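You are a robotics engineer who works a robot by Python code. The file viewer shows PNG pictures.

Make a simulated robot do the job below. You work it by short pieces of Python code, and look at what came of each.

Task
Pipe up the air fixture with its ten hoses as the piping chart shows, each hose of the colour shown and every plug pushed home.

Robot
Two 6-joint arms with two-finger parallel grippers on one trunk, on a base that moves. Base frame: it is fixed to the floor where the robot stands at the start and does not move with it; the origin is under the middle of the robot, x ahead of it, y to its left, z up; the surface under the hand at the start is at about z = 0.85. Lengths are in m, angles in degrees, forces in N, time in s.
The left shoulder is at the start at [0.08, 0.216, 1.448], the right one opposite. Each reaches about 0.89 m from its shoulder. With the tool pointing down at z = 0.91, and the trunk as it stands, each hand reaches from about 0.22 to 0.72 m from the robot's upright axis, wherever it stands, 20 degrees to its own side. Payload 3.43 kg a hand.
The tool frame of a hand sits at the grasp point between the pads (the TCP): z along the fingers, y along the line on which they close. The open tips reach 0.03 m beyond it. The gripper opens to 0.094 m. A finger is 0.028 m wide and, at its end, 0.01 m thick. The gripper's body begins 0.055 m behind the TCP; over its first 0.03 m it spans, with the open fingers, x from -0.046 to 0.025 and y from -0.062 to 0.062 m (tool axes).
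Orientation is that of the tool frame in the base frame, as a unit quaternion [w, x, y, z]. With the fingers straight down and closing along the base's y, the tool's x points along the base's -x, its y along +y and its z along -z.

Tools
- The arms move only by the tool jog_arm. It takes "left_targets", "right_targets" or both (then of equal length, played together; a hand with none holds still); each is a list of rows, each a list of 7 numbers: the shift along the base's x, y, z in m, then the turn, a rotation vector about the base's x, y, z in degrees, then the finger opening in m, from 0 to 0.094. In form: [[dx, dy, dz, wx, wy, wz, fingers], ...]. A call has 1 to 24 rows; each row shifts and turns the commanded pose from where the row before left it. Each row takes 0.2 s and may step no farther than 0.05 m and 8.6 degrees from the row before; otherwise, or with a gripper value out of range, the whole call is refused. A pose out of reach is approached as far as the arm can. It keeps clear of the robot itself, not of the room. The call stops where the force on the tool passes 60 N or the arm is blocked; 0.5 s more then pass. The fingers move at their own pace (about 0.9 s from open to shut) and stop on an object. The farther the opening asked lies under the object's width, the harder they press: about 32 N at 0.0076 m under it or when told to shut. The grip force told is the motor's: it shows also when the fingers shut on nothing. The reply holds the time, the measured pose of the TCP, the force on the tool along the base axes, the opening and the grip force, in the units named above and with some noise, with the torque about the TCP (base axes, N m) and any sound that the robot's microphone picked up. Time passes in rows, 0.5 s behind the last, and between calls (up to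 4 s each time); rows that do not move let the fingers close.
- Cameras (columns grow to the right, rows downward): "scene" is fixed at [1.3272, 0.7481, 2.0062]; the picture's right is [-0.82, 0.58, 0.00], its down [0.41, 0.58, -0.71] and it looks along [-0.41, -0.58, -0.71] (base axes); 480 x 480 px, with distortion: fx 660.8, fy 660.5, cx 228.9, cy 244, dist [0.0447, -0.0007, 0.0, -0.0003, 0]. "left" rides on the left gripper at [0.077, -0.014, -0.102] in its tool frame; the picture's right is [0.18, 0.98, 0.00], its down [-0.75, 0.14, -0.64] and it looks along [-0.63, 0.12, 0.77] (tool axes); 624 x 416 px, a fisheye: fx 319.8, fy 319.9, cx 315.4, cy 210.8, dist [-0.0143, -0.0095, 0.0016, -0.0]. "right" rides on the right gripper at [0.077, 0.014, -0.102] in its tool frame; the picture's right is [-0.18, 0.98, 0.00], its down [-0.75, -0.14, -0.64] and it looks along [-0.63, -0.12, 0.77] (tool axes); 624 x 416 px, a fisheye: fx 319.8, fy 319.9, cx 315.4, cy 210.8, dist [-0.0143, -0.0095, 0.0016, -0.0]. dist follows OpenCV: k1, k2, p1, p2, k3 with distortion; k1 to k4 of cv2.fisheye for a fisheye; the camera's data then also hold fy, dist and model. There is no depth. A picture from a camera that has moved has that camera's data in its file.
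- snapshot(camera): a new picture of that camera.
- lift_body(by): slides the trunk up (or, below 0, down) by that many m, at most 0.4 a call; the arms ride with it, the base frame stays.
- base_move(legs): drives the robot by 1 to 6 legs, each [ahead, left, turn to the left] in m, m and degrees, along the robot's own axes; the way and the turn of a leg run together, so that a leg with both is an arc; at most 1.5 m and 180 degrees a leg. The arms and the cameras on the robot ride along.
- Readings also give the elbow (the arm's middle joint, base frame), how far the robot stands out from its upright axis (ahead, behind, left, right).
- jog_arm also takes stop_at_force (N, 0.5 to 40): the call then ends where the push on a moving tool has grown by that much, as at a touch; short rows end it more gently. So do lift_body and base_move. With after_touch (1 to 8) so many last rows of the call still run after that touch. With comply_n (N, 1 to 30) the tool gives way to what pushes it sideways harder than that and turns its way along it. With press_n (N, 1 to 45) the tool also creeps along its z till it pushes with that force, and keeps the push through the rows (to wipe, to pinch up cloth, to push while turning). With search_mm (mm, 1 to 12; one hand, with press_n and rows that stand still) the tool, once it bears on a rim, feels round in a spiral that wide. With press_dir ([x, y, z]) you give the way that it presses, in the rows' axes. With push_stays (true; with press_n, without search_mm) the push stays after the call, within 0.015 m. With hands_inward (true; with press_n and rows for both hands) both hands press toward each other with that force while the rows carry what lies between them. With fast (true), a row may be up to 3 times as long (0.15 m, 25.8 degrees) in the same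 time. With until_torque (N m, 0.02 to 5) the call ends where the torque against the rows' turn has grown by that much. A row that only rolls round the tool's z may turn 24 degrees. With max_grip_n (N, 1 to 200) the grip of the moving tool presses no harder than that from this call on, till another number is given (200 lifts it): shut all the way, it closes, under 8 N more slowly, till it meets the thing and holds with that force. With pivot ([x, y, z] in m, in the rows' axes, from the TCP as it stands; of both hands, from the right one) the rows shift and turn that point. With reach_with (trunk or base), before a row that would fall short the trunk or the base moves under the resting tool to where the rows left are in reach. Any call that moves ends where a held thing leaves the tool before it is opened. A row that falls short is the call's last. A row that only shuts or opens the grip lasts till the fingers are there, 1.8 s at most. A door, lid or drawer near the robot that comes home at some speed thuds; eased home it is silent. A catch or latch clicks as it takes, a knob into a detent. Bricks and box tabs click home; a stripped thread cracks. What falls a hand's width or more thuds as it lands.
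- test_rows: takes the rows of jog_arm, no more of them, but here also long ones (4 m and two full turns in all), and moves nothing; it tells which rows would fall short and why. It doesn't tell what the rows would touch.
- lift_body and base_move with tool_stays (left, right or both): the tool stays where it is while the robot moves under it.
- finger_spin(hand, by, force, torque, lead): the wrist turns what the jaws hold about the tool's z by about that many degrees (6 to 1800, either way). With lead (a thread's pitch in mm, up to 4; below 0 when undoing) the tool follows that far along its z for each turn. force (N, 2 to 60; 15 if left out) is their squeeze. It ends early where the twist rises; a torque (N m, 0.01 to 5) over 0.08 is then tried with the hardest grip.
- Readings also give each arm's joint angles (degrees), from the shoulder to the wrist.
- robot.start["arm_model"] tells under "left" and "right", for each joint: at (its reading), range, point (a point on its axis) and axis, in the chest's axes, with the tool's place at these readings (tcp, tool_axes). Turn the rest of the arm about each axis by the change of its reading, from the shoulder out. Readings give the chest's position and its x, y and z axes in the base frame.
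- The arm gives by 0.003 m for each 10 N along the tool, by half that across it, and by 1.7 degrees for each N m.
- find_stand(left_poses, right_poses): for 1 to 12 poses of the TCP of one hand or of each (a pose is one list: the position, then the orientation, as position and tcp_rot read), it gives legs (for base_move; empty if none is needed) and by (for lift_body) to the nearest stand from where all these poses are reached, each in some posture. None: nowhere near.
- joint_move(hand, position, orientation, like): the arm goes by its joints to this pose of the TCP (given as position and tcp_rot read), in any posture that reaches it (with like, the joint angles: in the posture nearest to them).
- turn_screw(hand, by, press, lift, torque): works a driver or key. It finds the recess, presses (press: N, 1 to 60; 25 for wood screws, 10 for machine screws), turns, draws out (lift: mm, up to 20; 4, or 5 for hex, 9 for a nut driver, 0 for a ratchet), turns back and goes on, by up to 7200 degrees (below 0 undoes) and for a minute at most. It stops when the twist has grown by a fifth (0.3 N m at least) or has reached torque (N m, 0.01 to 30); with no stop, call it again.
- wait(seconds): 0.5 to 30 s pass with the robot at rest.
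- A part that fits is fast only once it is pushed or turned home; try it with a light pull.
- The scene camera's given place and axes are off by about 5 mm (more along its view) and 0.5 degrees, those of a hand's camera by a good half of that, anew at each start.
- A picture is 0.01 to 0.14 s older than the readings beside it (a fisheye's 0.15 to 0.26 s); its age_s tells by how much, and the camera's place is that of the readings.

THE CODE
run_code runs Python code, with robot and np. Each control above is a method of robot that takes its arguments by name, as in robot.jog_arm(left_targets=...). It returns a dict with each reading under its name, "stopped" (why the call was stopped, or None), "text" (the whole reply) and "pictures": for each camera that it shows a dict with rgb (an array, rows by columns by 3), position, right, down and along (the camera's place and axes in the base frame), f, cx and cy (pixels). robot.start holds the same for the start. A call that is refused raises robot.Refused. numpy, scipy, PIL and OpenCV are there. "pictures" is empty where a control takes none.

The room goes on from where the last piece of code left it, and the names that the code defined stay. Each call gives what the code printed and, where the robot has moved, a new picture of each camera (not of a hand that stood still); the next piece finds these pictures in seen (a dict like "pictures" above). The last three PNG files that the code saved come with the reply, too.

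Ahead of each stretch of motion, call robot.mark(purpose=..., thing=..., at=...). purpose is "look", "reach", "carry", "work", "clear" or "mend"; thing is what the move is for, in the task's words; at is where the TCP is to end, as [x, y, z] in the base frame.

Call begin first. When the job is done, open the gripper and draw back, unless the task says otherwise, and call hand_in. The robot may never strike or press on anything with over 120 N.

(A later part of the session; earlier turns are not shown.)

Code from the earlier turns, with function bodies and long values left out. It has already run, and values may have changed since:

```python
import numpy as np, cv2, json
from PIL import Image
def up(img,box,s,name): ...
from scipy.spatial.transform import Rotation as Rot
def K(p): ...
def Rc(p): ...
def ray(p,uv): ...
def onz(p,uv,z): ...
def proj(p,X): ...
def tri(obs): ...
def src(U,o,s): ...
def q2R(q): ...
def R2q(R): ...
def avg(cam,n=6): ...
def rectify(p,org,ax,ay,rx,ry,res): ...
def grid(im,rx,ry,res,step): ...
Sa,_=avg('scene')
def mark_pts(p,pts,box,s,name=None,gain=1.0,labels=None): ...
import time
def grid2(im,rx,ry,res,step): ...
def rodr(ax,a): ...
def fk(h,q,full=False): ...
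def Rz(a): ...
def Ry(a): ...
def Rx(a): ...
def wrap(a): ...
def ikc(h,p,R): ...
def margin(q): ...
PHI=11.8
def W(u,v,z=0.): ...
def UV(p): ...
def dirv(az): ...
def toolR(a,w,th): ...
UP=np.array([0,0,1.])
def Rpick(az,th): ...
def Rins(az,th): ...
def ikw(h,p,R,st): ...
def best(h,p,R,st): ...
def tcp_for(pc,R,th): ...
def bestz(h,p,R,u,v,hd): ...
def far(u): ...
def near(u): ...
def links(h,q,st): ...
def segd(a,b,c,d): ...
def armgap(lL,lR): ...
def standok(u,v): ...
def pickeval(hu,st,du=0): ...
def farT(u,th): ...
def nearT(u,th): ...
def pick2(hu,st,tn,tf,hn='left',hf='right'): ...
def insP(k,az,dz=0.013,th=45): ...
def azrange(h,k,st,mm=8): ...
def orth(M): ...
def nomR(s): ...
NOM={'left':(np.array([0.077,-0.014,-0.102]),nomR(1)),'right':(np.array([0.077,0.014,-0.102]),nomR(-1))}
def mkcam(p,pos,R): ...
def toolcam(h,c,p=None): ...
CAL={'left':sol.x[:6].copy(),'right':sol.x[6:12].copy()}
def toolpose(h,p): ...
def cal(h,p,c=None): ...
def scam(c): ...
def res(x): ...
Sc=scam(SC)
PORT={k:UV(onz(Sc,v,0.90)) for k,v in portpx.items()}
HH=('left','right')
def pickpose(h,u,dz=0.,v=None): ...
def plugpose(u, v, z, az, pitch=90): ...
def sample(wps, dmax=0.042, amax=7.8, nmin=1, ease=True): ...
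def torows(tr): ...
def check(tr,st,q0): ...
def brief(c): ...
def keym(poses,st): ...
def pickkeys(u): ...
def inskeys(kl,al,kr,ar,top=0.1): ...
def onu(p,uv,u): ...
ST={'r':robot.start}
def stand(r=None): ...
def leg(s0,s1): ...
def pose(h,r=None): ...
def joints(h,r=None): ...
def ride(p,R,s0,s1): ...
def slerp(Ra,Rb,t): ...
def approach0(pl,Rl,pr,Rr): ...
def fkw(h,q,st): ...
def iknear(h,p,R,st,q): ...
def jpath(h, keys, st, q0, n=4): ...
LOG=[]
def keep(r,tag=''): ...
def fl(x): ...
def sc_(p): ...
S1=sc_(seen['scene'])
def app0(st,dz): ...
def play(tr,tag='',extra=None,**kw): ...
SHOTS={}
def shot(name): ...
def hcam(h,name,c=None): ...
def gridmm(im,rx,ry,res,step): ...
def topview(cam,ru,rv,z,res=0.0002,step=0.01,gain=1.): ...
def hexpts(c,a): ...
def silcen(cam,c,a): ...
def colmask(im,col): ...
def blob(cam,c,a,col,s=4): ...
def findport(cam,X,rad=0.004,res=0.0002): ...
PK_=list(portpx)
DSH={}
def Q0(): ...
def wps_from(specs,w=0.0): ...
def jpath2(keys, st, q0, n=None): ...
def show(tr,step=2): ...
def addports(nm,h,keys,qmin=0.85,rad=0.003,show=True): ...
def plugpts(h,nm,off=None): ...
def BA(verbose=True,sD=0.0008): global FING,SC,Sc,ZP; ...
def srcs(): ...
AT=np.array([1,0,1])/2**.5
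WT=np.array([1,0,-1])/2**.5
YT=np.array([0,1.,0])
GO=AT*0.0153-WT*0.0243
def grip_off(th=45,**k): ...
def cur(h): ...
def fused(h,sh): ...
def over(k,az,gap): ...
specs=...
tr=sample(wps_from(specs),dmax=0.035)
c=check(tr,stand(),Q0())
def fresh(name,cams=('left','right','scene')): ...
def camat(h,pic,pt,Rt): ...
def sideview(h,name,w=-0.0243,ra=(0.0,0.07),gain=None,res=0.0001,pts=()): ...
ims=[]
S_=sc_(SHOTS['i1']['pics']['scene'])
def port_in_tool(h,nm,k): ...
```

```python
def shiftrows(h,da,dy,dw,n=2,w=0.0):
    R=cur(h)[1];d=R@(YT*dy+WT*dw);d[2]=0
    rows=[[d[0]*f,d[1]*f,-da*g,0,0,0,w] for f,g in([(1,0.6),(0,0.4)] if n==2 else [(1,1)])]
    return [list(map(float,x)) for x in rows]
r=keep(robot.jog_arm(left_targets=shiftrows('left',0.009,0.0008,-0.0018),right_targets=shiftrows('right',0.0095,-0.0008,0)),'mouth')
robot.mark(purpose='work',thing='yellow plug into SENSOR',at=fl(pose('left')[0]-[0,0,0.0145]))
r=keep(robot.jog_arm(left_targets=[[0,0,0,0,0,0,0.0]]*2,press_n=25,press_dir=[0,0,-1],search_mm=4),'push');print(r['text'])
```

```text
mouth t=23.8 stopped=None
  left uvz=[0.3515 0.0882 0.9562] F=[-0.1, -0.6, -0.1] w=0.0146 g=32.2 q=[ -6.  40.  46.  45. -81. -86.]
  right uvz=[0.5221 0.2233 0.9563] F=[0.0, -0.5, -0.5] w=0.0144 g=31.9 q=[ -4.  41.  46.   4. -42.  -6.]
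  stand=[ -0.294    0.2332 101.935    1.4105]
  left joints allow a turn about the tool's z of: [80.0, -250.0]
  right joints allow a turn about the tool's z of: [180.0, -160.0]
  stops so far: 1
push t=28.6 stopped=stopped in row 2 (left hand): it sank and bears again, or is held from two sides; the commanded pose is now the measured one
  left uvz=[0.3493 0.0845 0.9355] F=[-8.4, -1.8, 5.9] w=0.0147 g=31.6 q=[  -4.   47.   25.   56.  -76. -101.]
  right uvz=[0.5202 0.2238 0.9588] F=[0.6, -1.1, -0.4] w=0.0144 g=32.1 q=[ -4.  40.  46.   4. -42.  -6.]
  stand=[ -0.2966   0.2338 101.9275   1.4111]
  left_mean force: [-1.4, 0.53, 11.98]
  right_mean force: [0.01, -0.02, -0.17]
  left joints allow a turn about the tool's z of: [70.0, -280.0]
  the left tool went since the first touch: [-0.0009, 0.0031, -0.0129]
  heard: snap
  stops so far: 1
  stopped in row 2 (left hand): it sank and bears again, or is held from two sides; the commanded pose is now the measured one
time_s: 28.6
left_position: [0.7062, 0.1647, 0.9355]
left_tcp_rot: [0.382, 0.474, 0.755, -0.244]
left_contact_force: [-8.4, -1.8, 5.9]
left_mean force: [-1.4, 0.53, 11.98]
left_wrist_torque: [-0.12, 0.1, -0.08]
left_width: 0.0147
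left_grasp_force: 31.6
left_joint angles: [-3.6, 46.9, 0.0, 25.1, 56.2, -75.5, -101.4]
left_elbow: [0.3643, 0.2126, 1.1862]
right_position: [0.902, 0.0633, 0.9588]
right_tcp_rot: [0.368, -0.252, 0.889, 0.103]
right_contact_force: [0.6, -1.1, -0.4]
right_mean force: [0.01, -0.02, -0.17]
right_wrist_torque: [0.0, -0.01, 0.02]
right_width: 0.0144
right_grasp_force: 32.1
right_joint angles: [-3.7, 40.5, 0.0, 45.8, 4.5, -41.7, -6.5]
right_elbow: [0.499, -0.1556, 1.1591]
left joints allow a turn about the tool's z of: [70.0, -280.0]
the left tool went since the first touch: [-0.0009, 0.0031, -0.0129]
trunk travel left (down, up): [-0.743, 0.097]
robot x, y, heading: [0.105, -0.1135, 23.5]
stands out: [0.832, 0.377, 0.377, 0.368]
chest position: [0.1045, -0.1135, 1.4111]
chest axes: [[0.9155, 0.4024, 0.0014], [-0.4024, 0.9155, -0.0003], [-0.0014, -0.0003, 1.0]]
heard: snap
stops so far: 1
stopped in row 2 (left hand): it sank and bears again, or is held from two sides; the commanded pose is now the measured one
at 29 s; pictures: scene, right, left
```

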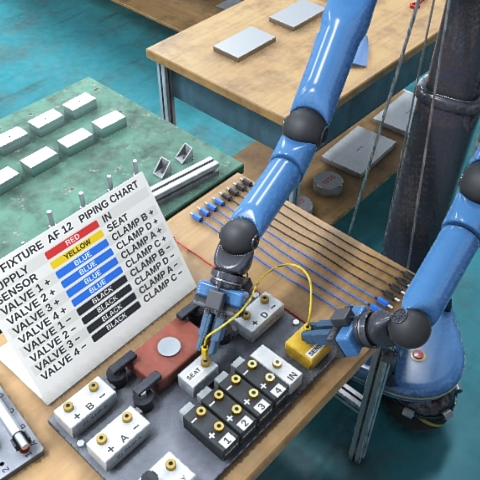

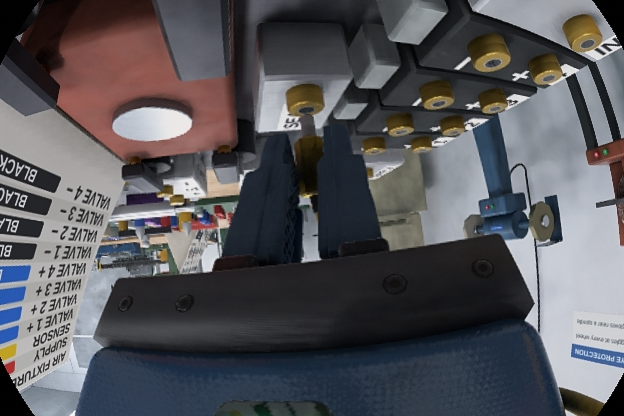

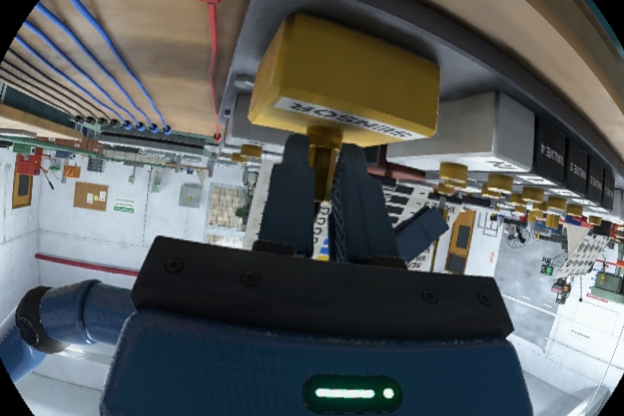

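```python
fresh('i2')
R1=pose('left')[1];R0_=pose('left',LOG[-2][1])[1];rv=Rot.from_matrix(R0_.T@R1).as_rotvec();print('turn about a,y,w',np.degrees([rv@AT,rv@YT,rv@WT]))
ims=[]
for h,k in(('left','SENSOR'),('right','SEAT')):
    pt,Rt=fused(h,SHOTS['i2']);X=Rt.T@(W(*PORT[k])-pt);print(h,'port in tool a,y,w',X@AT,X@YT,X@WT,'tilt',np.degrees(Rt@AT))
    ims.append(sideview(h,'i2',pts=[X],ra=(-0.01,0.06)))
Image.fromarray(np.hstack(ims)).save('a.png')
S_=sc_(SHOTS['i2']['pics']['scene'])
mark_pts(S_,[W(*PORT['SENSOR'])+[0,0,z] for z in(0,0.027,0.035)],(270,290,370,380),10,'b.png')
```

```text
turn about a,y,w [ 1.3415 -9.1168  0.3368]
left port in tool a,y,w 0.0272515732170949 0.0012046284316623304 -0.022984958642720373 tilt [  3.3957  -8.1787 -56.6073]
right port in tool a,y,w 0.04678619919488767 -0.0005975121929063648 -0.0247402837754249 tilt [ -0.0028  -0.0246 -57.2958]
at 29 s; pictures: a.png, b.png
```

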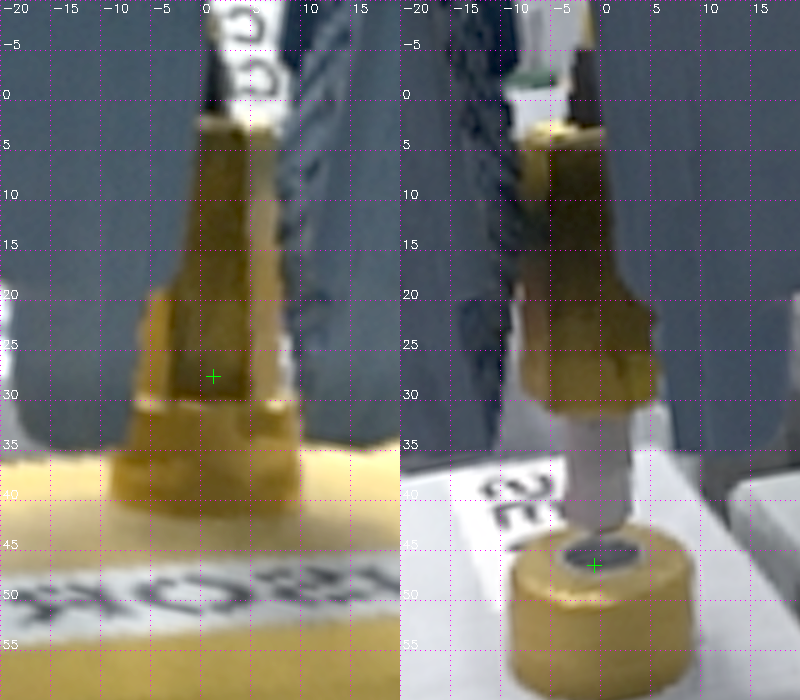

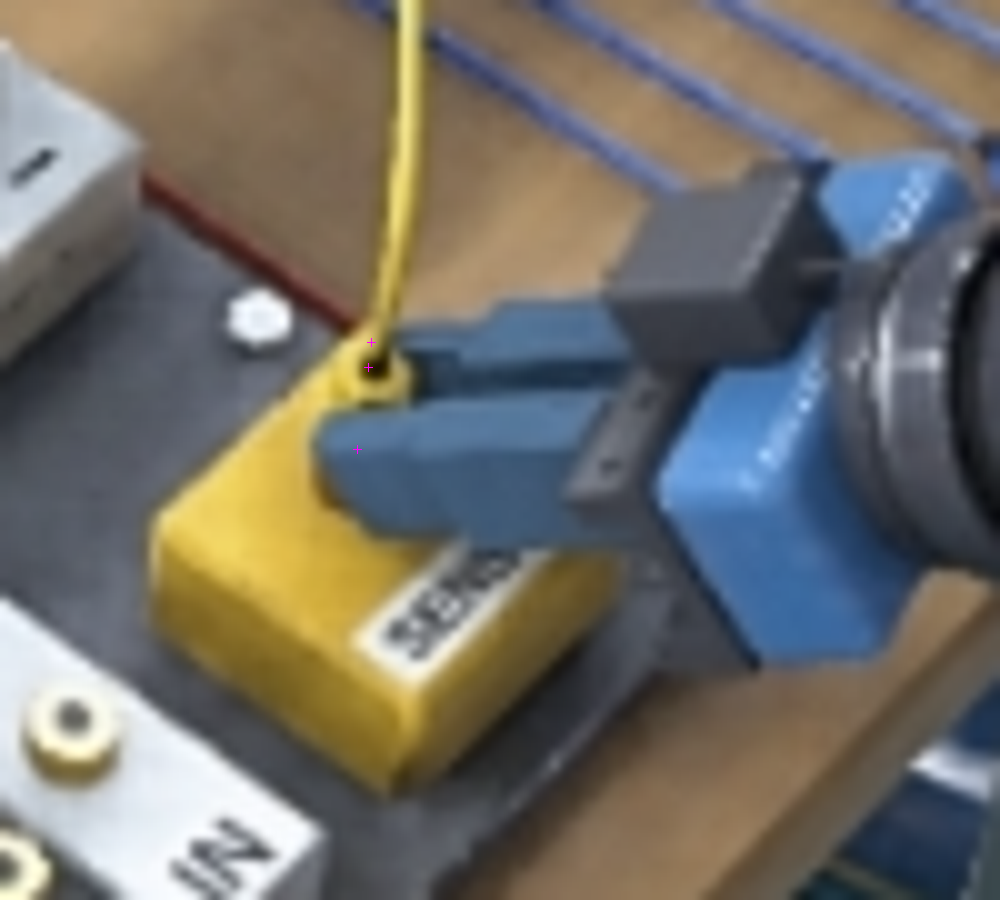

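```python
robot.mark(purpose='work',thing='yellow plug into SEAT',at=fl(pose('right')[0]-[0,0,0.016]))
r=keep(robot.jog_arm(right_targets=[[0,0,-0.0025,0,0,0,0.0]]*6,stop_at_force=6),'enter')
print(r['right_wrist_torque'])
```

```text
enter t=30.6 stopped=stopped in row 6 (right hand): the force on the tool changed by as much as was asked; the commanded pose now lies on the row's line, as far along as the tool got
  left uvz=[0.3494 0.0845 0.9355] F=[-4.0, -0.3, 3.0] w=0.0147 g=32.1 q=[  -4.   47.   25.   56.  -76. -101.]
  right uvz=[0.5216 0.2238 0.9483] F=[0.2, -2.5, 1.3] w=0.0144 g=32.1 q=[ -4.  41.  42.   4. -39.  -7.]
  stand=[ -0.296    0.2358 101.9222   1.4098]
  right joints allow a turn about the tool's z of: [180.0, -160.0]
  stops so far: 1
  stopped in row 6 (right hand): the force on the tool changed by as much as was asked; the commanded pose now lies on the row's line, as far along as the tool got
[-0.04, -0.05, -0.01]
at 31 s; pictures: scene, right
```

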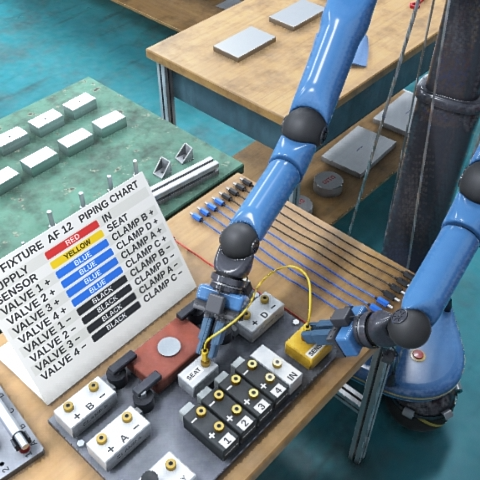

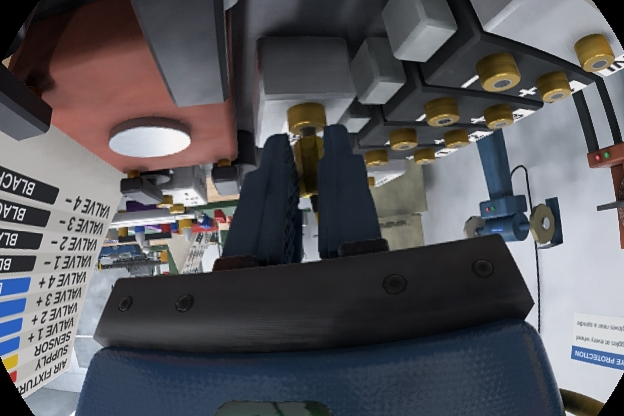

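```python
d=dirv(110)*0.0002
r=keep(robot.jog_arm(right_targets=[[d[0],d[1],-0.002,0,0,0,0.0]]*6,stop_at_force=26),'home')
print(r['right_wrist_torque'])
fresh('i3',('right',))
pt,Rt=fused('right',SHOTS['i3']);X=Rt.T@(W(*PORT['SEAT'])-pt);print('port in tool a,y,w',X@AT,X@YT,X@WT,'tilt',np.degrees(Rt@AT))
Image.fromarray(sideview('right','i3',pts=[X],ra=(-0.01,0.06))).save('a.png')
```

```text
home t=32.1 stopped=None
  left uvz=[0.3491 0.0847 0.9356] F=[2.3, 1.3, -1.2] w=0.0146 g=31.9 q=[  -4.   47.   25.   56.  -75. -101.]
  right uvz=[0.521  0.2249 0.9408] F=[-4.6, -2.8, 12.6] w=0.0144 g=31.7 q=[ -4.  42.  40.   5. -36.  -7.]
  stand=[ -0.298    0.2342 101.935    1.4118]
  right joints allow a turn about the tool's z of: [180.0, -160.0]
  heard: snap
  stops so far: 1
[0.08, -0.07, 0.03]
port in tool a,y,w 0.028543129088778433 0.0005045636305023334 -0.024008480535053525 tilt [  0.3072   0.1723 -57.2947]
at 32 s; pictures: scene, right, a.png
```

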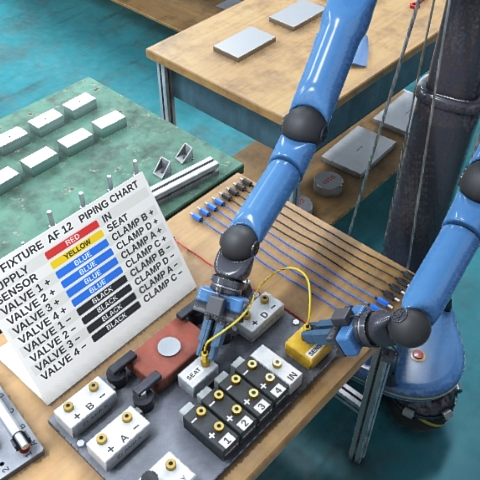

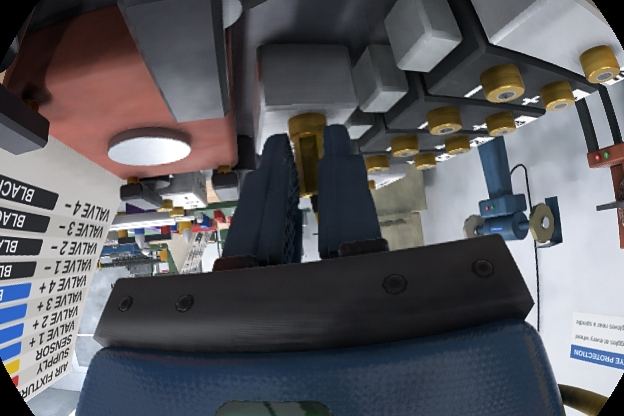

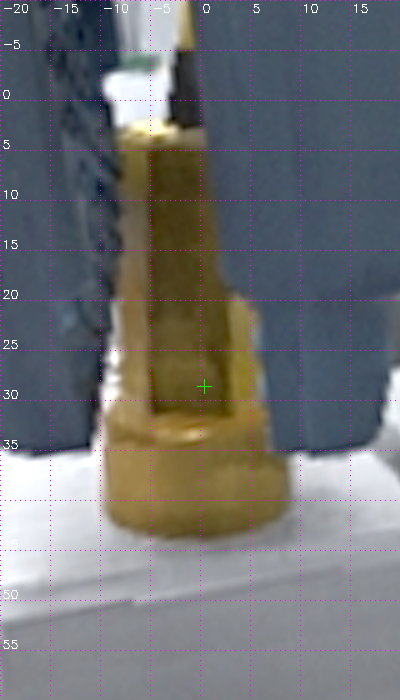

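```python
ZP=0.8572
st=stand()
for hu in(0.022,0.049,0.076,0.103,0.13,0.158,0.185,0.213):
    print(hu,[(z,round(keym(pickkeys(hu),st[:3]+(z,)))) for z in(1.35,1.38,1.41,1.44,1.47,1.5)])
for kl,al,kr,ar in[('2-',50,'D-',100),('2-',60,'D-',120),('2+',50,'D+',135),('2+',60,'D+',125),('4-',25,'C-',110),('4+',25,'C+',135)]:
    print(kl,al,kr,ar,[(z,round(keym(inskeys(kl,al,kr,ar,0.13)[:2],st[:3]+(z,))),round(keym(inskeys(kl,al,kr,ar,0.13)[2:],st[:3]+(z,)))) for z in(1.25,1.3,1.33,1.36,1.39,1.42,1.45)])
```

```text
0.022 [(1.35, -11), (1.38, -7), (1.41, -9), (1.44, -5), (1.47, -1), (1.5, 3)]
0.049 [(1.35, -9), (1.38, -11), (1.41, -7), (1.44, -3), (1.47, 1), (1.5, 5)]
0.076 [(1.35, -6), (1.38, -9), (1.41, -5), (1.44, -1), (1.47, 3), (1.5, 7)]
0.103 [(1.35, -10), (1.38, -7), (1.41, -3), (1.44, 1), (1.47, 5), (1.5, 10)]
0.13 [(1.35, -8), (1.38, -5), (1.41, -1), (1.44, 3), (1.47, 8), (1.5, 12)]
0.158 [(1.35, -6), (1.38, -2), (1.41, 2), (1.44, 6), (1.47, 10), (1.5, 14)]
0.185 [(1.35, -3), (1.38, 0), (1.41, 4), (1.44, 9), (1.47, 13), (1.5, -99)]
0.213 [(1.35, 0), (1.38, 3), (1.41, 8), (1.44, 12), (1.47, -99), (1.5, -99)]
2- 50 D- 100 [(1.25, -99, 8), (1.3, -99, 17), (1.33, -99, 22), (1.36, -99, 27), (1.39, -99, 31), (1.42, -99, 34), (1.45, -99, 38)]
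2- 60 D- 120 [(1.25, -99, 9), (1.3, -99, 17), (1.33, -99, 22), (1.36, -99, 27), (1.39, -99, 31), (1.42, -99, 34), (1.45, -99, 38)]
2+ 50 D+ 135 [(1.25, -99, 13), (1.3, -99, 19), (1.33, -99, 23), (1.36, -99, 27), (1.39, -99, 32), (1.42, -99, 36), (1.45, -99, 41)]
2+ 60 D+ 125 [(1.25, -99, 14), (1.3, -99, 21), (1.33, -99, 25), (1.36, -99, 30), (1.39, -99, 35), (1.42, -99, 39), (1.45, -99, 44)]
4- 25 C- 110 [(1.25, -99, 6), (1.3, -99, 15), (1.33, -99, 20), (1.36, -99, 24), (1.39, -99, 27), (1.42, -99, 30), (1.45, -99, 33)]
4+ 25 C+ 135 [(1.25, -99, 9), (1.3, -99, 15), (1.33, -99, 19), (1.36, -99, 22), (1.39, -99, 26), (1.42, -99, 31), (1.45, -99, 35)]
at 32 s; pictures: none, as the robot has not moved
```

```python
def standok(u,v):
    return np.hypot(u-0.041,v-0.05)>=0.395 and (u<=-0.305 or v<=-0.33 or (u<0 and v<0 and np.hypot(u,v)>=0.32)) and v<=0.3
def elbok(poses,st):
    for h,(p,R) in poses:
        s=ikw(h,p,R,st)
        if links(h,s[0],st)[1][2]<1.0: return False
    return True
def feas(poses,grid,zs,mm=8):
    out=[]
    for s in grid:
        for z in zs:
            m=keym(poses,s+(z,))
            if m>=mm and elbok(poses,s+(z,)): out.append(s+(z,m))
    return np.array(out)
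GE=[(float(u),float(v),hd) for u in np.arange(-0.46,-0.1,0.025) for v in np.arange(-0.35,0.301,0.025) for hd in range(40,111,5) if standok(u,v) and np.hypot(u-0.041,v-0.05)<0.55]
ZS=[float(z) for z in np.arange(1.2,1.501,0.025)]
t0=time.time()
FP={hu:feas(pickkeys(hu),GE,ZS) for hu in(0.022,0.213)}
FI={'2-':feas(inskeys('2-',50,'D-',105,0.12),GE,ZS),'2+':feas(inskeys('2+',50,'D+',130,0.12),GE,ZS),'4-':feas(inskeys('4-',25,'C-',110,0.12),GE,ZS),'4+':feas(inskeys('4+',25,'C+',135,0.12),GE,ZS)}
print(time.time()-t0,{k:len(v) for k,v in {**FP,**FI}.items()})
def cost(A,B):
    A=np.atleast_2d(A)[:,None];B=np.atleast_2d(B)[None];d=np.hypot(A[...,0]-B[...,0],A[...,1]-B[...,1])+0.3*np.radians(np.abs(A[...,2]-B[...,2]));z=np.abs(A[...,3]-B[...,3])
    return d+0.15*(d>0.01)+z+0.05*(z>0.01)
def chain(s0,sets):
    c=cost(np.array(s0),sets[0])[0]-0.004*np.minimum(sets[0][:,4],18);bp=[]
    for A,B in zip(sets,sets[1:]):
        M=c[:,None]+cost(A,B);bp.append(M.argmin(0));c=M.min(0)-0.004*np.minimum(B[:,4],18)
    i=c.argmin();out=[sets[-1][i]]
    for A,b in zip(sets[-2::-1],bp[::-1]): i=b[i];out.append(A[i])
    return np.array(out[::-1]),c.min()
for k in FI:
    if len(FI[k]): print(k,FI[k][np.argsort(-FI[k][:,4])[:4]])
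print(chain(stand(),[FP[0.022],FI['2-'],FP[0.213],FI['2+']]))
```

```text
30.54626989364624 {0.022: 349, 0.213: 162, '2-': 1066, '2+': 261, '4-': 1372, '4+': 274}
2- [[-0.36    0.075  50.      1.25   34.9625]
 [-0.335   0.175  55.      1.3    34.9366]
 [-0.285  -0.175  45.      1.275  34.6664]
 [-0.335   0.175  60.      1.275  34.634 ]]
2+ [[-0.335   0.175  65.      1.225  31.066 ]
 [-0.335   0.175  65.      1.25   30.586 ]
 [-0.31    0.25   70.      1.275  30.5633]
 [-0.335   0.2    65.      1.225  30.3764]]
4- [[-0.335  -0.075  60.      1.275  32.2512]
 [-0.31   -0.15   60.      1.275  30.857 ]
 [-0.335  -0.075  60.      1.3    30.7877]
 [-0.36   -0.05   60.      1.25   30.6815]]
4+ [[-0.36    0.1    75.      1.225  24.7301]
 [-0.36    0.075  75.      1.225  24.4456]
 [-0.36    0.05   75.      1.2    23.9643]
 [-0.36    0.075  75.      1.2    23.84  ]]
(array([[-0.31  ,  0.275 , 55.    ,  1.475 ,  8.3656],
       [-0.31  ,  0.275 , 55.    ,  1.425 ,  9.8867],
       [-0.31  ,  0.275 , 75.    ,  1.45  ,  9.3458],
       [-0.31  ,  0.275 , 75.    ,  1.3   , 14.8104]]), np.float64(1.0115563324781451))
at 32 s; pictures: none, as the robot has not moved
```

```python
def inrobot(cam,st):
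    Rb=Rz(PHI-90+st[2]);o=W(st[0],st[1]); return mkcam(cam,Rb.T@(cam['position']-o),Rb.T@Rc(cam))
c0=inrobot(sc_(Sa),stand(robot.start));c1=inrobot(sc_(S1),stand(LOG[0][1]))
print('estop',tri([(c0,src((478,915),(330,140),4)),(c1,src((490,522),(320,250),5))]))
print('cord foot',tri([(c0,src((315,985),(330,140),4)),(c1,src((355,675),(320,250),5))]))
print('rail',UV(onu(Sc,src((210,765),(320,250),5),0.041)),UV(onu(Sc,src((110,690),(320,250),5),0.041)),'leg',UV(onz(Sc,src((185,1070),(320,250),5),0)))
rx=(-0.1,0.45);ry=(-0.15,0.45)
ims=[gridmm(np.clip(rectify(c,(0,0,0.2),(1,0,0),(0,1,0),rx,ry,0.001)*1.5,0,255).astype(np.uint8),rx,ry,0.001,0.05) for c in(c0,c1)]
Image.fromarray(np.hstack(ims)).save('a.png')
```

```text
estop (array([0.0811, 0.1463, 0.2711]), [array([ 0.1, -0.2]), array([-0. ,  0.2])])
cord foot (array([0.2213, 0.1141, 0.255 ]), [array([ 0.1, -0.1]), array([-0. ,  0.1])])
rail [0.041  0.0921 0.3039] [0.041  0.1644 0.306 ] leg [0.0523 0.0538 0.    ]
at 32 s; pictures: a.png
```

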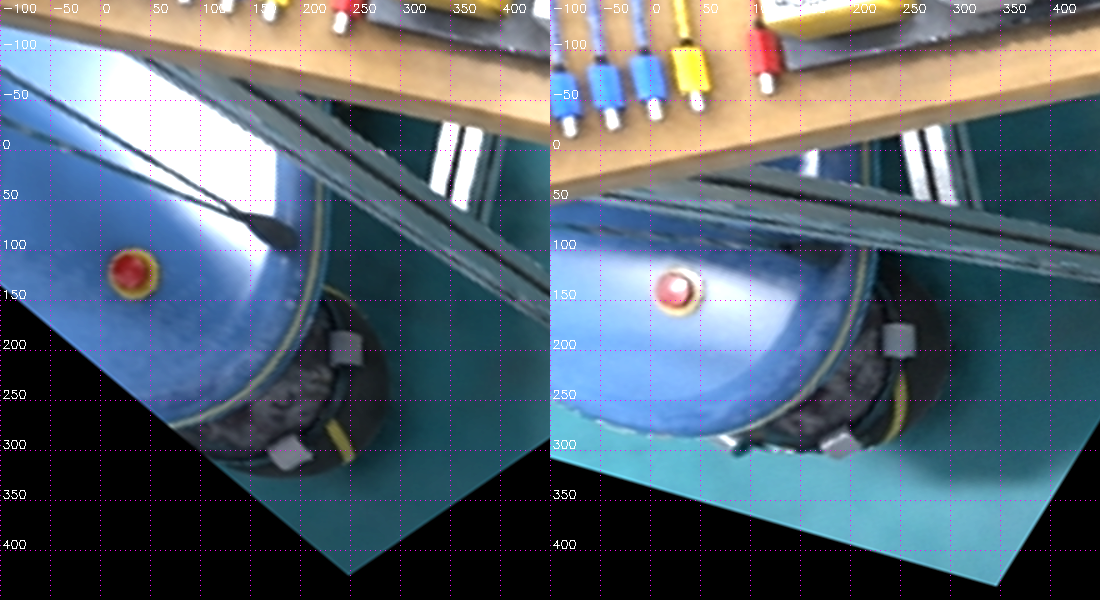

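```python
def baseok(u,v,hd):
    if np.hypot(u-0.041,v-0.05)<0.39: return False
    a=np.radians(hd);f=np.array([np.sin(a),np.cos(a)]);l=np.array([np.cos(a),-np.sin(a)])
    for s in(-1,1):
        c=np.array([u,v])+0.075*f+s*0.134*l;q=np.array([0.045,np.clip(c[1],0.05,0.6)])
        if np.linalg.norm(c-q)<0.17+0.02+0.056: return False
    return True
def filt(A): return A[[baseok(*a[:3]) for a in A]]
FP={k:filt(v) for k,v in FP.items()};FI={k:filt(v) for k,v in FI.items()}
print({k:len(v) for k,v in {**FP,**FI}.items()})
for mm in(8,11):
    F=lambda A:A[A[:,4]>=mm]
    print(chain(stand(),[F(FP[0.022]),F(FI['2-']),F(FP[0.213]),F(FI['2+'])]))
```

```text
{0.022: 300, 0.213: 158, '2-': 895, '2+': 225, '4-': 1211, '4+': 246}
(array([[ -0.335 ,   0.275 , 100.    ,   1.5   ,   8.2993],
       [ -0.31  ,   0.275 ,  75.    ,   1.325 ,  11.273 ],
       [ -0.31  ,   0.275 ,  75.    ,   1.45  ,   9.3458],
       [ -0.31  ,   0.275 ,  75.    ,   1.3   ,  14.8104]]), np.float64(1.0843924648021555))
(array([[-0.36  ,  0.275 , 55.    ,  1.5   , 13.8967],
       [-0.36  ,  0.275 , 55.    ,  1.3   , 17.7311],
       [-0.36  ,  0.275 , 85.    ,  1.425 , 11.5839],
       [-0.31  ,  0.25  , 75.    ,  1.3   , 17.4719]]), np.float64(1.5307781529659585))
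at 32 s; pictures: none, as the robot has not moved
```

```python
print('other table corner',UV(onz(Sc,(300,126),0.85)))
for s in[(-0.335,0.275,100,1.5),(-0.36,0.275,100,1.5),(-0.38,0.275,100,1.49),(-0.36,0.275,90,1.5),(-0.38,0.275,85,1.5),(-0.4,0.28,90,1.48)]: print(s,keym(pickkeys(0.022)[:2],s),keym(pickkeys(0.022)[2:],s))
def release(hands=HH,back=0.05,up=0.015,w=0.024):
    rows={}
    for h in hands:
        z=cur(h)[1][:,2];d=-z*back+UP*up
        rows[h+'_targets']=[[0,0,0,0,0,0,w]]*2+[list(map(float,np.r_[d*f,0,0,0,w])) for f in(0.3,0.45,0.25)]
    return rows
robot.mark(purpose='clear',thing='yellow hose',at=fl(pose('left')[0]-0.05*pose('left')[1][:,2]+UP*0.015))
r=keep(robot.jog_arm(**release()),'release')
```

```text
other table corner [-0.2889  0.6409  0.85  ]
(-0.335, 0.275, 100, 1.5) 8.299267784508373 19.06095492560563
(-0.36, 0.275, 100, 1.5) 10.007941022538489 19.460311805502883
(-0.38, 0.275, 100, 1.49) 9.995976734659365 18.534810270264884
(-0.36, 0.275, 90, 1.5) 8.297786134979418 18.026761745338092
(-0.38, 0.275, 85, 1.5) 9.083418444802717 18.681740251914817
(-0.4, 0.28, 90, 1.48) 8.456309962808632 16.17911748403708
release t=35.1 stopped=None
  left uvz=[0.3418 0.0444 0.9806] F=[-0.4, 0.2, 0.0] w=0.0236 g=0.2 q=[  0.  41.  46.  54. -87. -92.]
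  right uvz=[0.4874 0.2362 0.9839] F=[-0.1, 0.1, 0.2] w=0.0234 g=0.0 q=[ -3.  32.  66.   4. -53.  -6.]
  stand=[ -0.2944   0.2342 101.935    1.4109]
  left joints allow a turn about the tool's z of: [80.0, -260.0]
  right joints allow a turn about the tool's z of: [170.0, -160.0]
  stops so far: 1
at 36 s; pictures: scene, right, left
```

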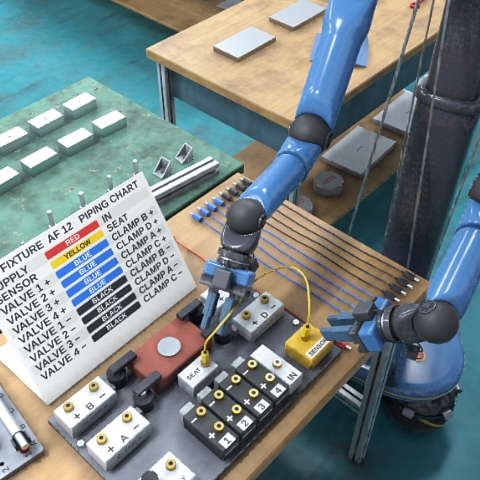

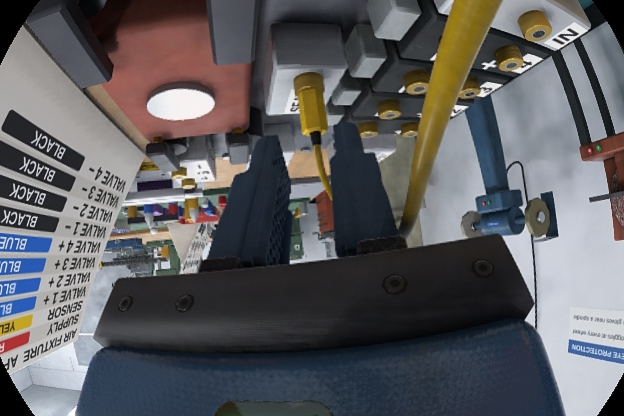

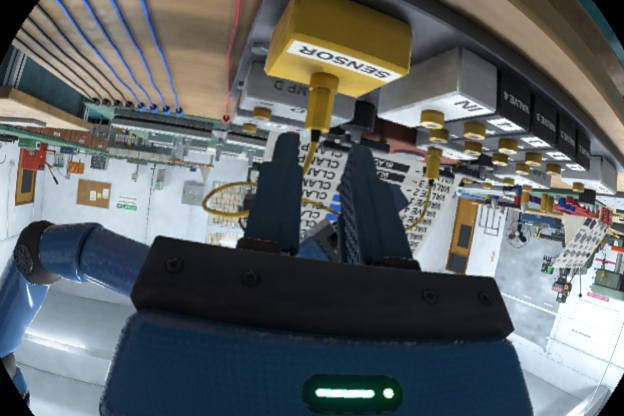

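```python
fresh('r1')
S_=sc_(SHOTS['r1']['pics']['scene']);cl,cr=hcam('left','r1'),hcam('right','r1')
mark_pts(S_,[cr['position']],(180,230,340,380),7,'a.png')
mark_pts(cl,[cr['position']],(180,60,460,260),4,'b.png',gain=1.3)
for uv in[(408,232),(430,160),(455,70),(482,5)]:
    d=ray(cr,uv);print(uv,[ (s,np.round(UV(cr['position']+d*s),3).tolist(),np.round(proj(S_,cr['position']+d*s)).tolist()) for s in(0.03,0.045,0.06,0.09)])
print(UV(cr['position']))
```

```text
(408, 232) [(0.03, [0.394, 0.248, 1.002], [244.0, 281.0]), (0.045, [0.407, 0.241, 1.002], [242.0, 286.0]), (0.06, [0.42, 0.234, 1.002], [241.0, 292.0]), (0.09, [0.447, 0.219, 1.003], [237.0, 303.0])]
(430, 160) [(0.03, [0.392, 0.246, 0.996], [246.0, 283.0]), (0.045, [0.404, 0.237, 0.993], [245.0, 289.0]), (0.06, [0.416, 0.229, 0.99], [244.0, 296.0]), (0.09, [0.44, 0.212, 0.984], [242.0, 309.0])]
(455, 70) [(0.03, [0.387, 0.244, 0.989], [248.0, 285.0]), (0.045, [0.397, 0.235, 0.982], [248.0, 292.0]), (0.06, [0.407, 0.225, 0.976], [248.0, 299.0]), (0.09, [0.426, 0.207, 0.963], [248.0, 313.0])]
(482, 5) [(0.03, [0.382, 0.243, 0.985], [250.0, 285.0]), (0.045, [0.389, 0.233, 0.976], [251.0, 292.0]), (0.06, [0.397, 0.223, 0.967], [252.0, 299.0]), (0.09, [0.411, 0.203, 0.95], [255.0, 314.0])]
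[0.368  0.2628 1.0019]
at 36 s; pictures: a.png, b.png
```

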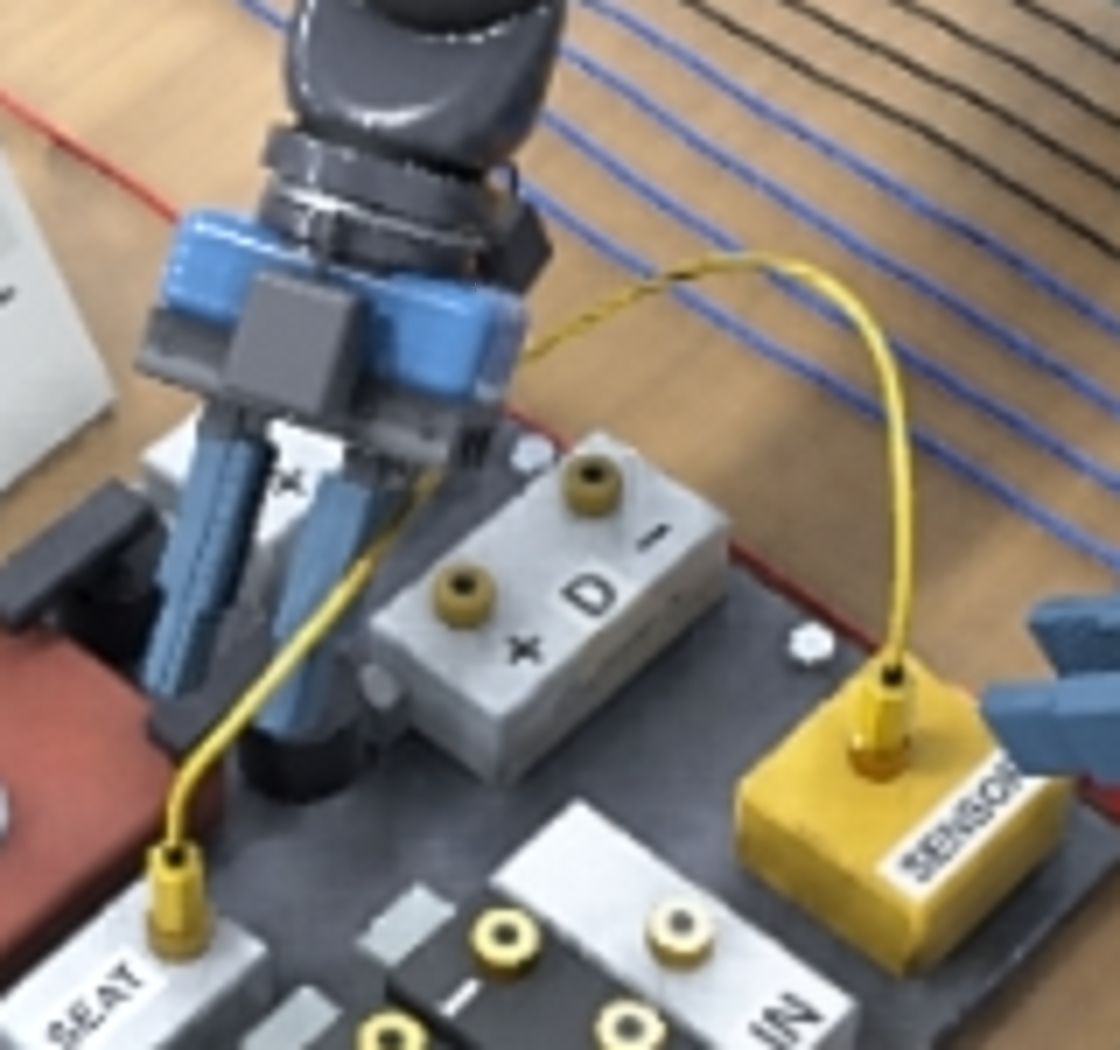

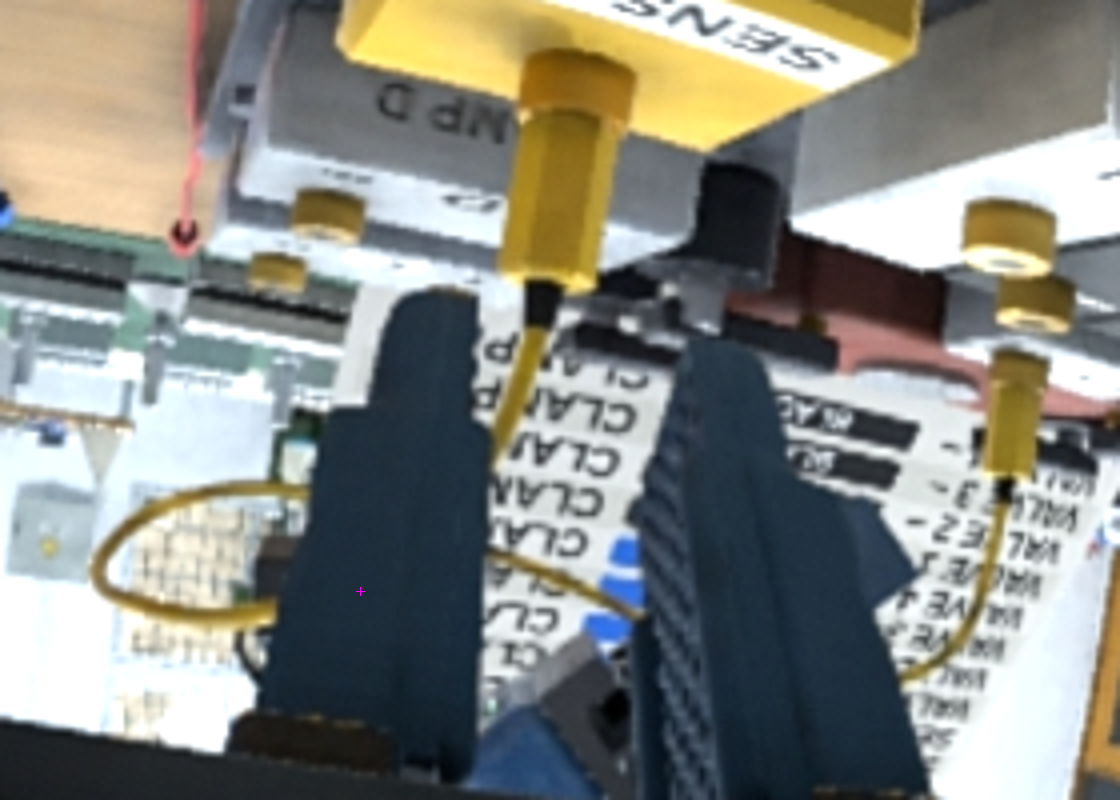

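```python
robot.mark(purpose='reach',thing='black hose',at=fl(pickpose('left',0.022)[0]))
r=keep(robot.lift_body(by=0.089),'lift')
r=keep(robot.base_move(legs=[leg(stand(),(-0.36,0.275,100))]),'base')
```

```text
lift t=37.3 stopped=None
  left uvz=[0.3421 0.0456 1.0691] F=[0.2, 0.3, -0.5] w=0.0236 g=0.0 q=[  0.  40.  46.  54. -87. -92.]
  right uvz=[0.4887 0.2356 1.0715] F=[0.1, 0.8, -1.4] w=0.0234 g=0.0 q=[ -3.  32.  66.   4. -53.  -6.]
  stand=[ -0.2937   0.2344 101.935    1.4986]
  stops so far: 1
base t=39.3 stopped=None
  left uvz=[0.277  0.1104 1.0714] F=[-0.3, -0.3, 0.4] w=0.0236 g=0.1 q=[  0.  41.  46.  54. -87. -92.]
  right uvz=[0.4175 0.3071 1.0761] F=[-0.2, -0.2, 0.8] w=0.0234 g=0.1 q=[ -3.  32.  66.   4. -53.  -6.]
  stand=[ -0.3672   0.2808 100.045    1.4988]
  stops so far: 1
at 39 s; pictures: scene, right, left
```

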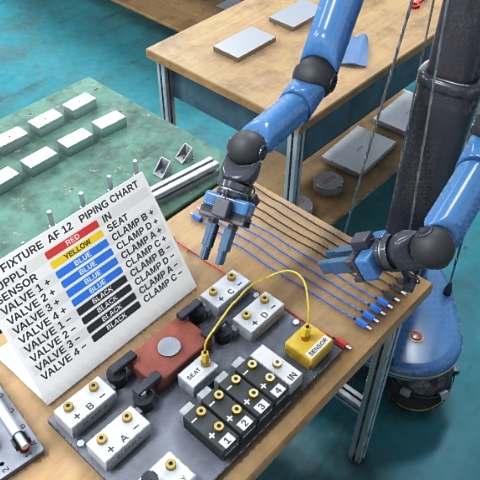

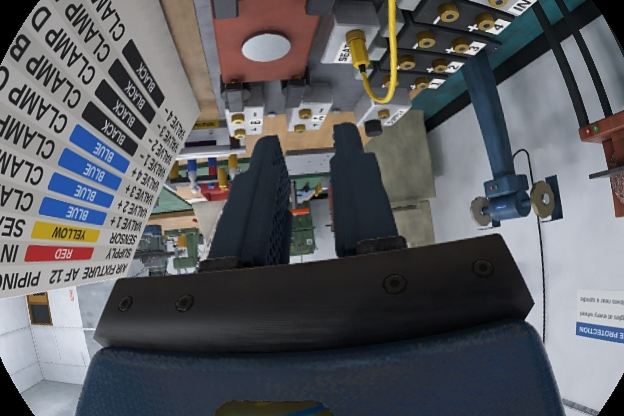

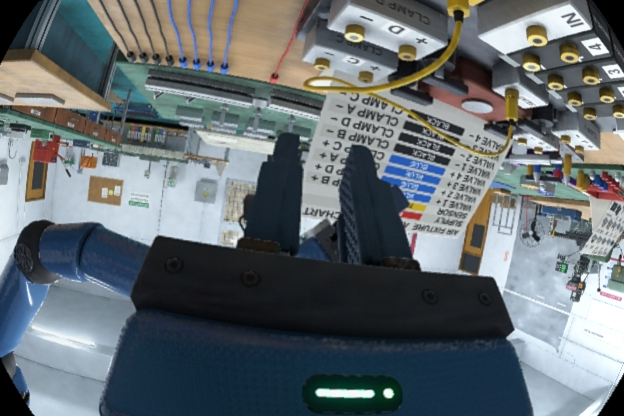

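```python
from scipy.interpolate import CubicSpline
fresh('r2');S_=sc_(SHOTS['r2']['pics']['scene']);cl,cr=hcam('left','r2'),hcam('right','r2')
mark_pts(S_,[],(190,250,330,380),7,'a.png');mark_pts(cl,[],(280,0,540,180),4,'b.png',gain=1.3)
```

```text
at 39 s; pictures: a.png, b.png
```

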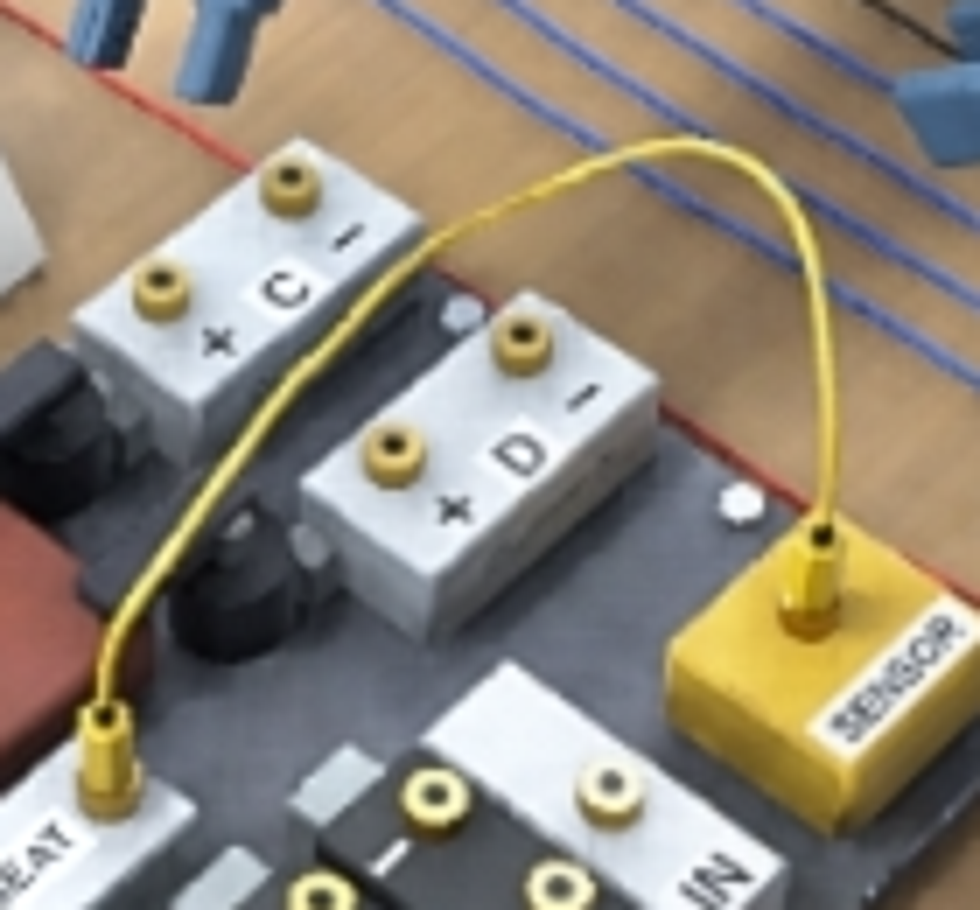

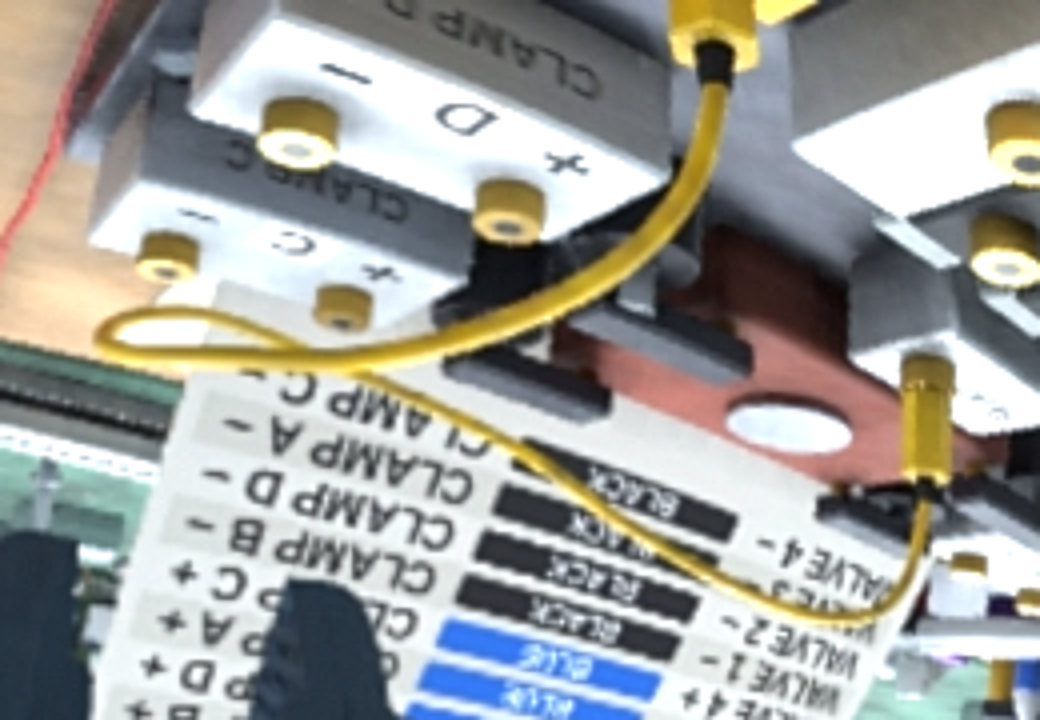

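```python
def dens(pts,n=300):
    pts=np.array(pts,float);s=np.r_[0,np.cumsum(np.linalg.norm(np.diff(pts,axis=0),axis=1))];return CubicSpline(s,pts)(np.linspace(0,s[-1],n))
def match(camA,A,camB,B):
    A=dens(A,40);B=dens(B,300);da=ray(camA,A);db=ray(camB,B);b=np.array(camB['position'])-camA['position']
    n=np.cross(da[:,None],db[None]);D=np.abs(n@b)/np.linalg.norm(n,axis=2)
    C=D.copy();bp=np.zeros(D.shape,int);C[0]+=np.arange(300)*0.001
    for i in range(1,len(A)):
        for j in range(300):
            lo=max(0,j-30);k=lo+np.argmin(C[i-1,lo:j+1]+2e-6*(j-np.arange(lo,j+1)-7.5)**2);C[i,j]+=C[i-1,k]+2e-6*(j-k-7.5)**2;bp[i,j]=k
    j=299;js=[j]
    for i in range(len(A)-1,0,-1): j=bp[i,j];js.append(j)
    return np.array([UV(tri([(camA,a),(camB,B[j])])[0]) for a,j in zip(A,js[::-1])])
A=[src(u,(190,250),7) for u in[(824,530),(830,440),(820,300),(790,200),(700,147),(600,165),(520,200),(430,245),(300,375),(200,520),(120,625),(105,705)]]
B=[src(u,(280,0),4) for u in[(714,75),(695,170),(640,250),(540,305),(420,345),(300,362),(180,358),(105,345),(130,320),(200,317),(290,345),(400,392),(520,452),(620,525),(700,577),(830,617),(900,580),(926,495)]]
Y=match(S_,A,cl,B);print(np.round(Y[::3],3),np.linalg.norm(np.diff(Y,axis=0),axis=1).sum())
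def hoverpath(hu,off,w=0.022,mid=None):
    keys={h:[cur(h)+(w,)]+([plugpose(*m)+(w,) for m in mid[h]] if mid else [])+[pickpose(h,hu[h]+off,0.045)+(w,)] for h in HH}
    return sample(jpath2(keys,stand(),Q0()))
tr=hoverpath({'left':0.0197,'right':0.0235},-0.002,w=0.0236);c=check(tr,stand(),Q0());print(len(tr['left'][0]),brief(c));show(tr)
```

```text
[[0.353 0.114 0.943]
 [0.345 0.118 0.971]
 [0.331 0.133 0.991]
 [0.311 0.157 1.   ]
 [0.298 0.192 0.994]
 [0.301 0.227 0.973]
 [0.327 0.242 0.966]
 [0.358 0.252 0.965]
 [0.395 0.25  0.971]
 [0.445 0.231 0.994]
 [0.481 0.218 1.   ]
 [0.508 0.216 0.989]
 [0.529 0.219 0.972]
 [0.541 0.22  0.945]] 0.4606545144818171
17 {'m': np.float64(11.2), 'mm': {'left': np.float64(11.0), 'right': np.float64(19.0)}, 'jump': np.float64(6.76), 'gap': np.float64(0.19), 'elb': np.float64(1.13), 'sing': np.float64(52.9), 'qe': {'left': array([ -37.,    6.,   78.,  -41., -104.,  -66.]), 'right': array([ -3., -11.,  96., -44., -96., -77.])}}
0 [0.282 0.136 1.06 ] [0.441 0.3   1.061] span 0.228
2 [0.248 0.154 1.013] [0.406 0.323 1.021] span 0.232
4 [0.203 0.165 0.962] [0.359 0.356 0.977] span 0.247
6 [0.159 0.163 0.921] [0.308 0.392 0.941] span 0.274
8 [0.119 0.151 0.892] [0.252 0.431 0.914] span 0.311
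10 [0.083 0.131 0.876] [0.193 0.471 0.896] span 0.358
12 [0.054 0.107 0.873] [0.131 0.511 0.889] span 0.412
14 [0.031 0.082 0.885] [0.067 0.549 0.893] span 0.469
16 [0.018 0.066 0.902] [0.021 0.575 0.902] span 0.509
at 39 s; pictures: none, as the robot has not moved
```

```python
def arc(keys,st,q0,lifts,fr=(0.35,0.7)):
    # insert raised keys along the joint-space line between the last two keys
    out={}
    for h in keys:
        q=q0[h];qs=[]
        for p,R,w in keys[h]: q=iknear(h,p,R,st,q);qs.append(q)
        mids=[]
        for f,l in zip(fr,lifts[h]):
            p,R=fkw(h,qs[-2]+(qs[-1]-qs[-2])*f,st);mids.append((p+np.array(l if np.ndim(l) else [0,0,l]),R,keys[h][-1][2]))
        out[h]=keys[h][:-1]+mids+keys[h][-1:]
    return out
def hoverkeys(hu,off,w): return {h:[cur(h)+(w,),pickpose(h,hu[h]+off,0.045,HV[h])+(w,)] for h in HH}
HV={'left':0.066,'right':0.576}
k=arc(hoverkeys({'left':0.0197,'right':0.0235},-0.002,0.024),stand(),Q0(),{'left':(0.04,0.055),'right':(0.03,0.04)})
tr=sample(jpath2(k,stand(),Q0()));c=check(tr,stand(),Q0());print(len(tr['left'][0]),brief(c));show(tr)
assert c['m']>4 and c['gap']>0.14
r=play(tr,'hover')
```

```text
17 {'m': np.float64(6.1), 'mm': {'left': np.float64(6.0), 'right': np.float64(19.0)}, 'jump': np.float64(6.6), 'gap': np.float64(0.19), 'elb': np.float64(1.13), 'sing': np.float64(52.9), 'qe': {'left': array([ -37.,    6.,   78.,  -41., -104.,  -66.]), 'right': array([ -3., -11.,  96., -44., -96., -77.])}}
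0 [0.282 0.136 1.06 ] [0.441 0.3   1.061] span 0.228
2 [0.246 0.155 1.028] [0.406 0.323 1.032] span 0.232
4 [0.201 0.165 0.991] [0.359 0.356 0.999] span 0.248
6 [0.159 0.163 0.961] [0.307 0.393 0.971] span 0.275
8 [0.12  0.15  0.945] [0.252 0.433 0.954] span 0.312
10 [0.085 0.13  0.936] [0.193 0.473 0.941] span 0.359
12 [0.051 0.106 0.92 ] [0.13  0.512 0.922] span 0.413
14 [0.027 0.081 0.907] [0.065 0.551 0.907] span 0.471
16 [0.018 0.066 0.902] [0.021 0.576 0.902] span 0.510
hover t=43.0 stopped=None
  left uvz=[0.0232 0.0791 0.9242] F=[-0.2, 0.5, -0.6] w=0.0236 g=0.1 q=[ -37.    6.   78.  -40. -104.  -66.]
  right uvz=[0.0262 0.5567 0.9234] F=[-0.2, -0.3, 0.1] w=0.0234 g=0.1 q=[ -3. -11.  96. -44. -95. -77.]
  stand=[ -0.3604   0.2752 100.0578   1.4989]
  left joints allow a turn about the tool's z of: [100.0, -230.0]
  right joints allow a turn about the tool's z of: [240.0, -90.0]
  stops so far: 1
at 43 s; pictures: scene, right, left
```

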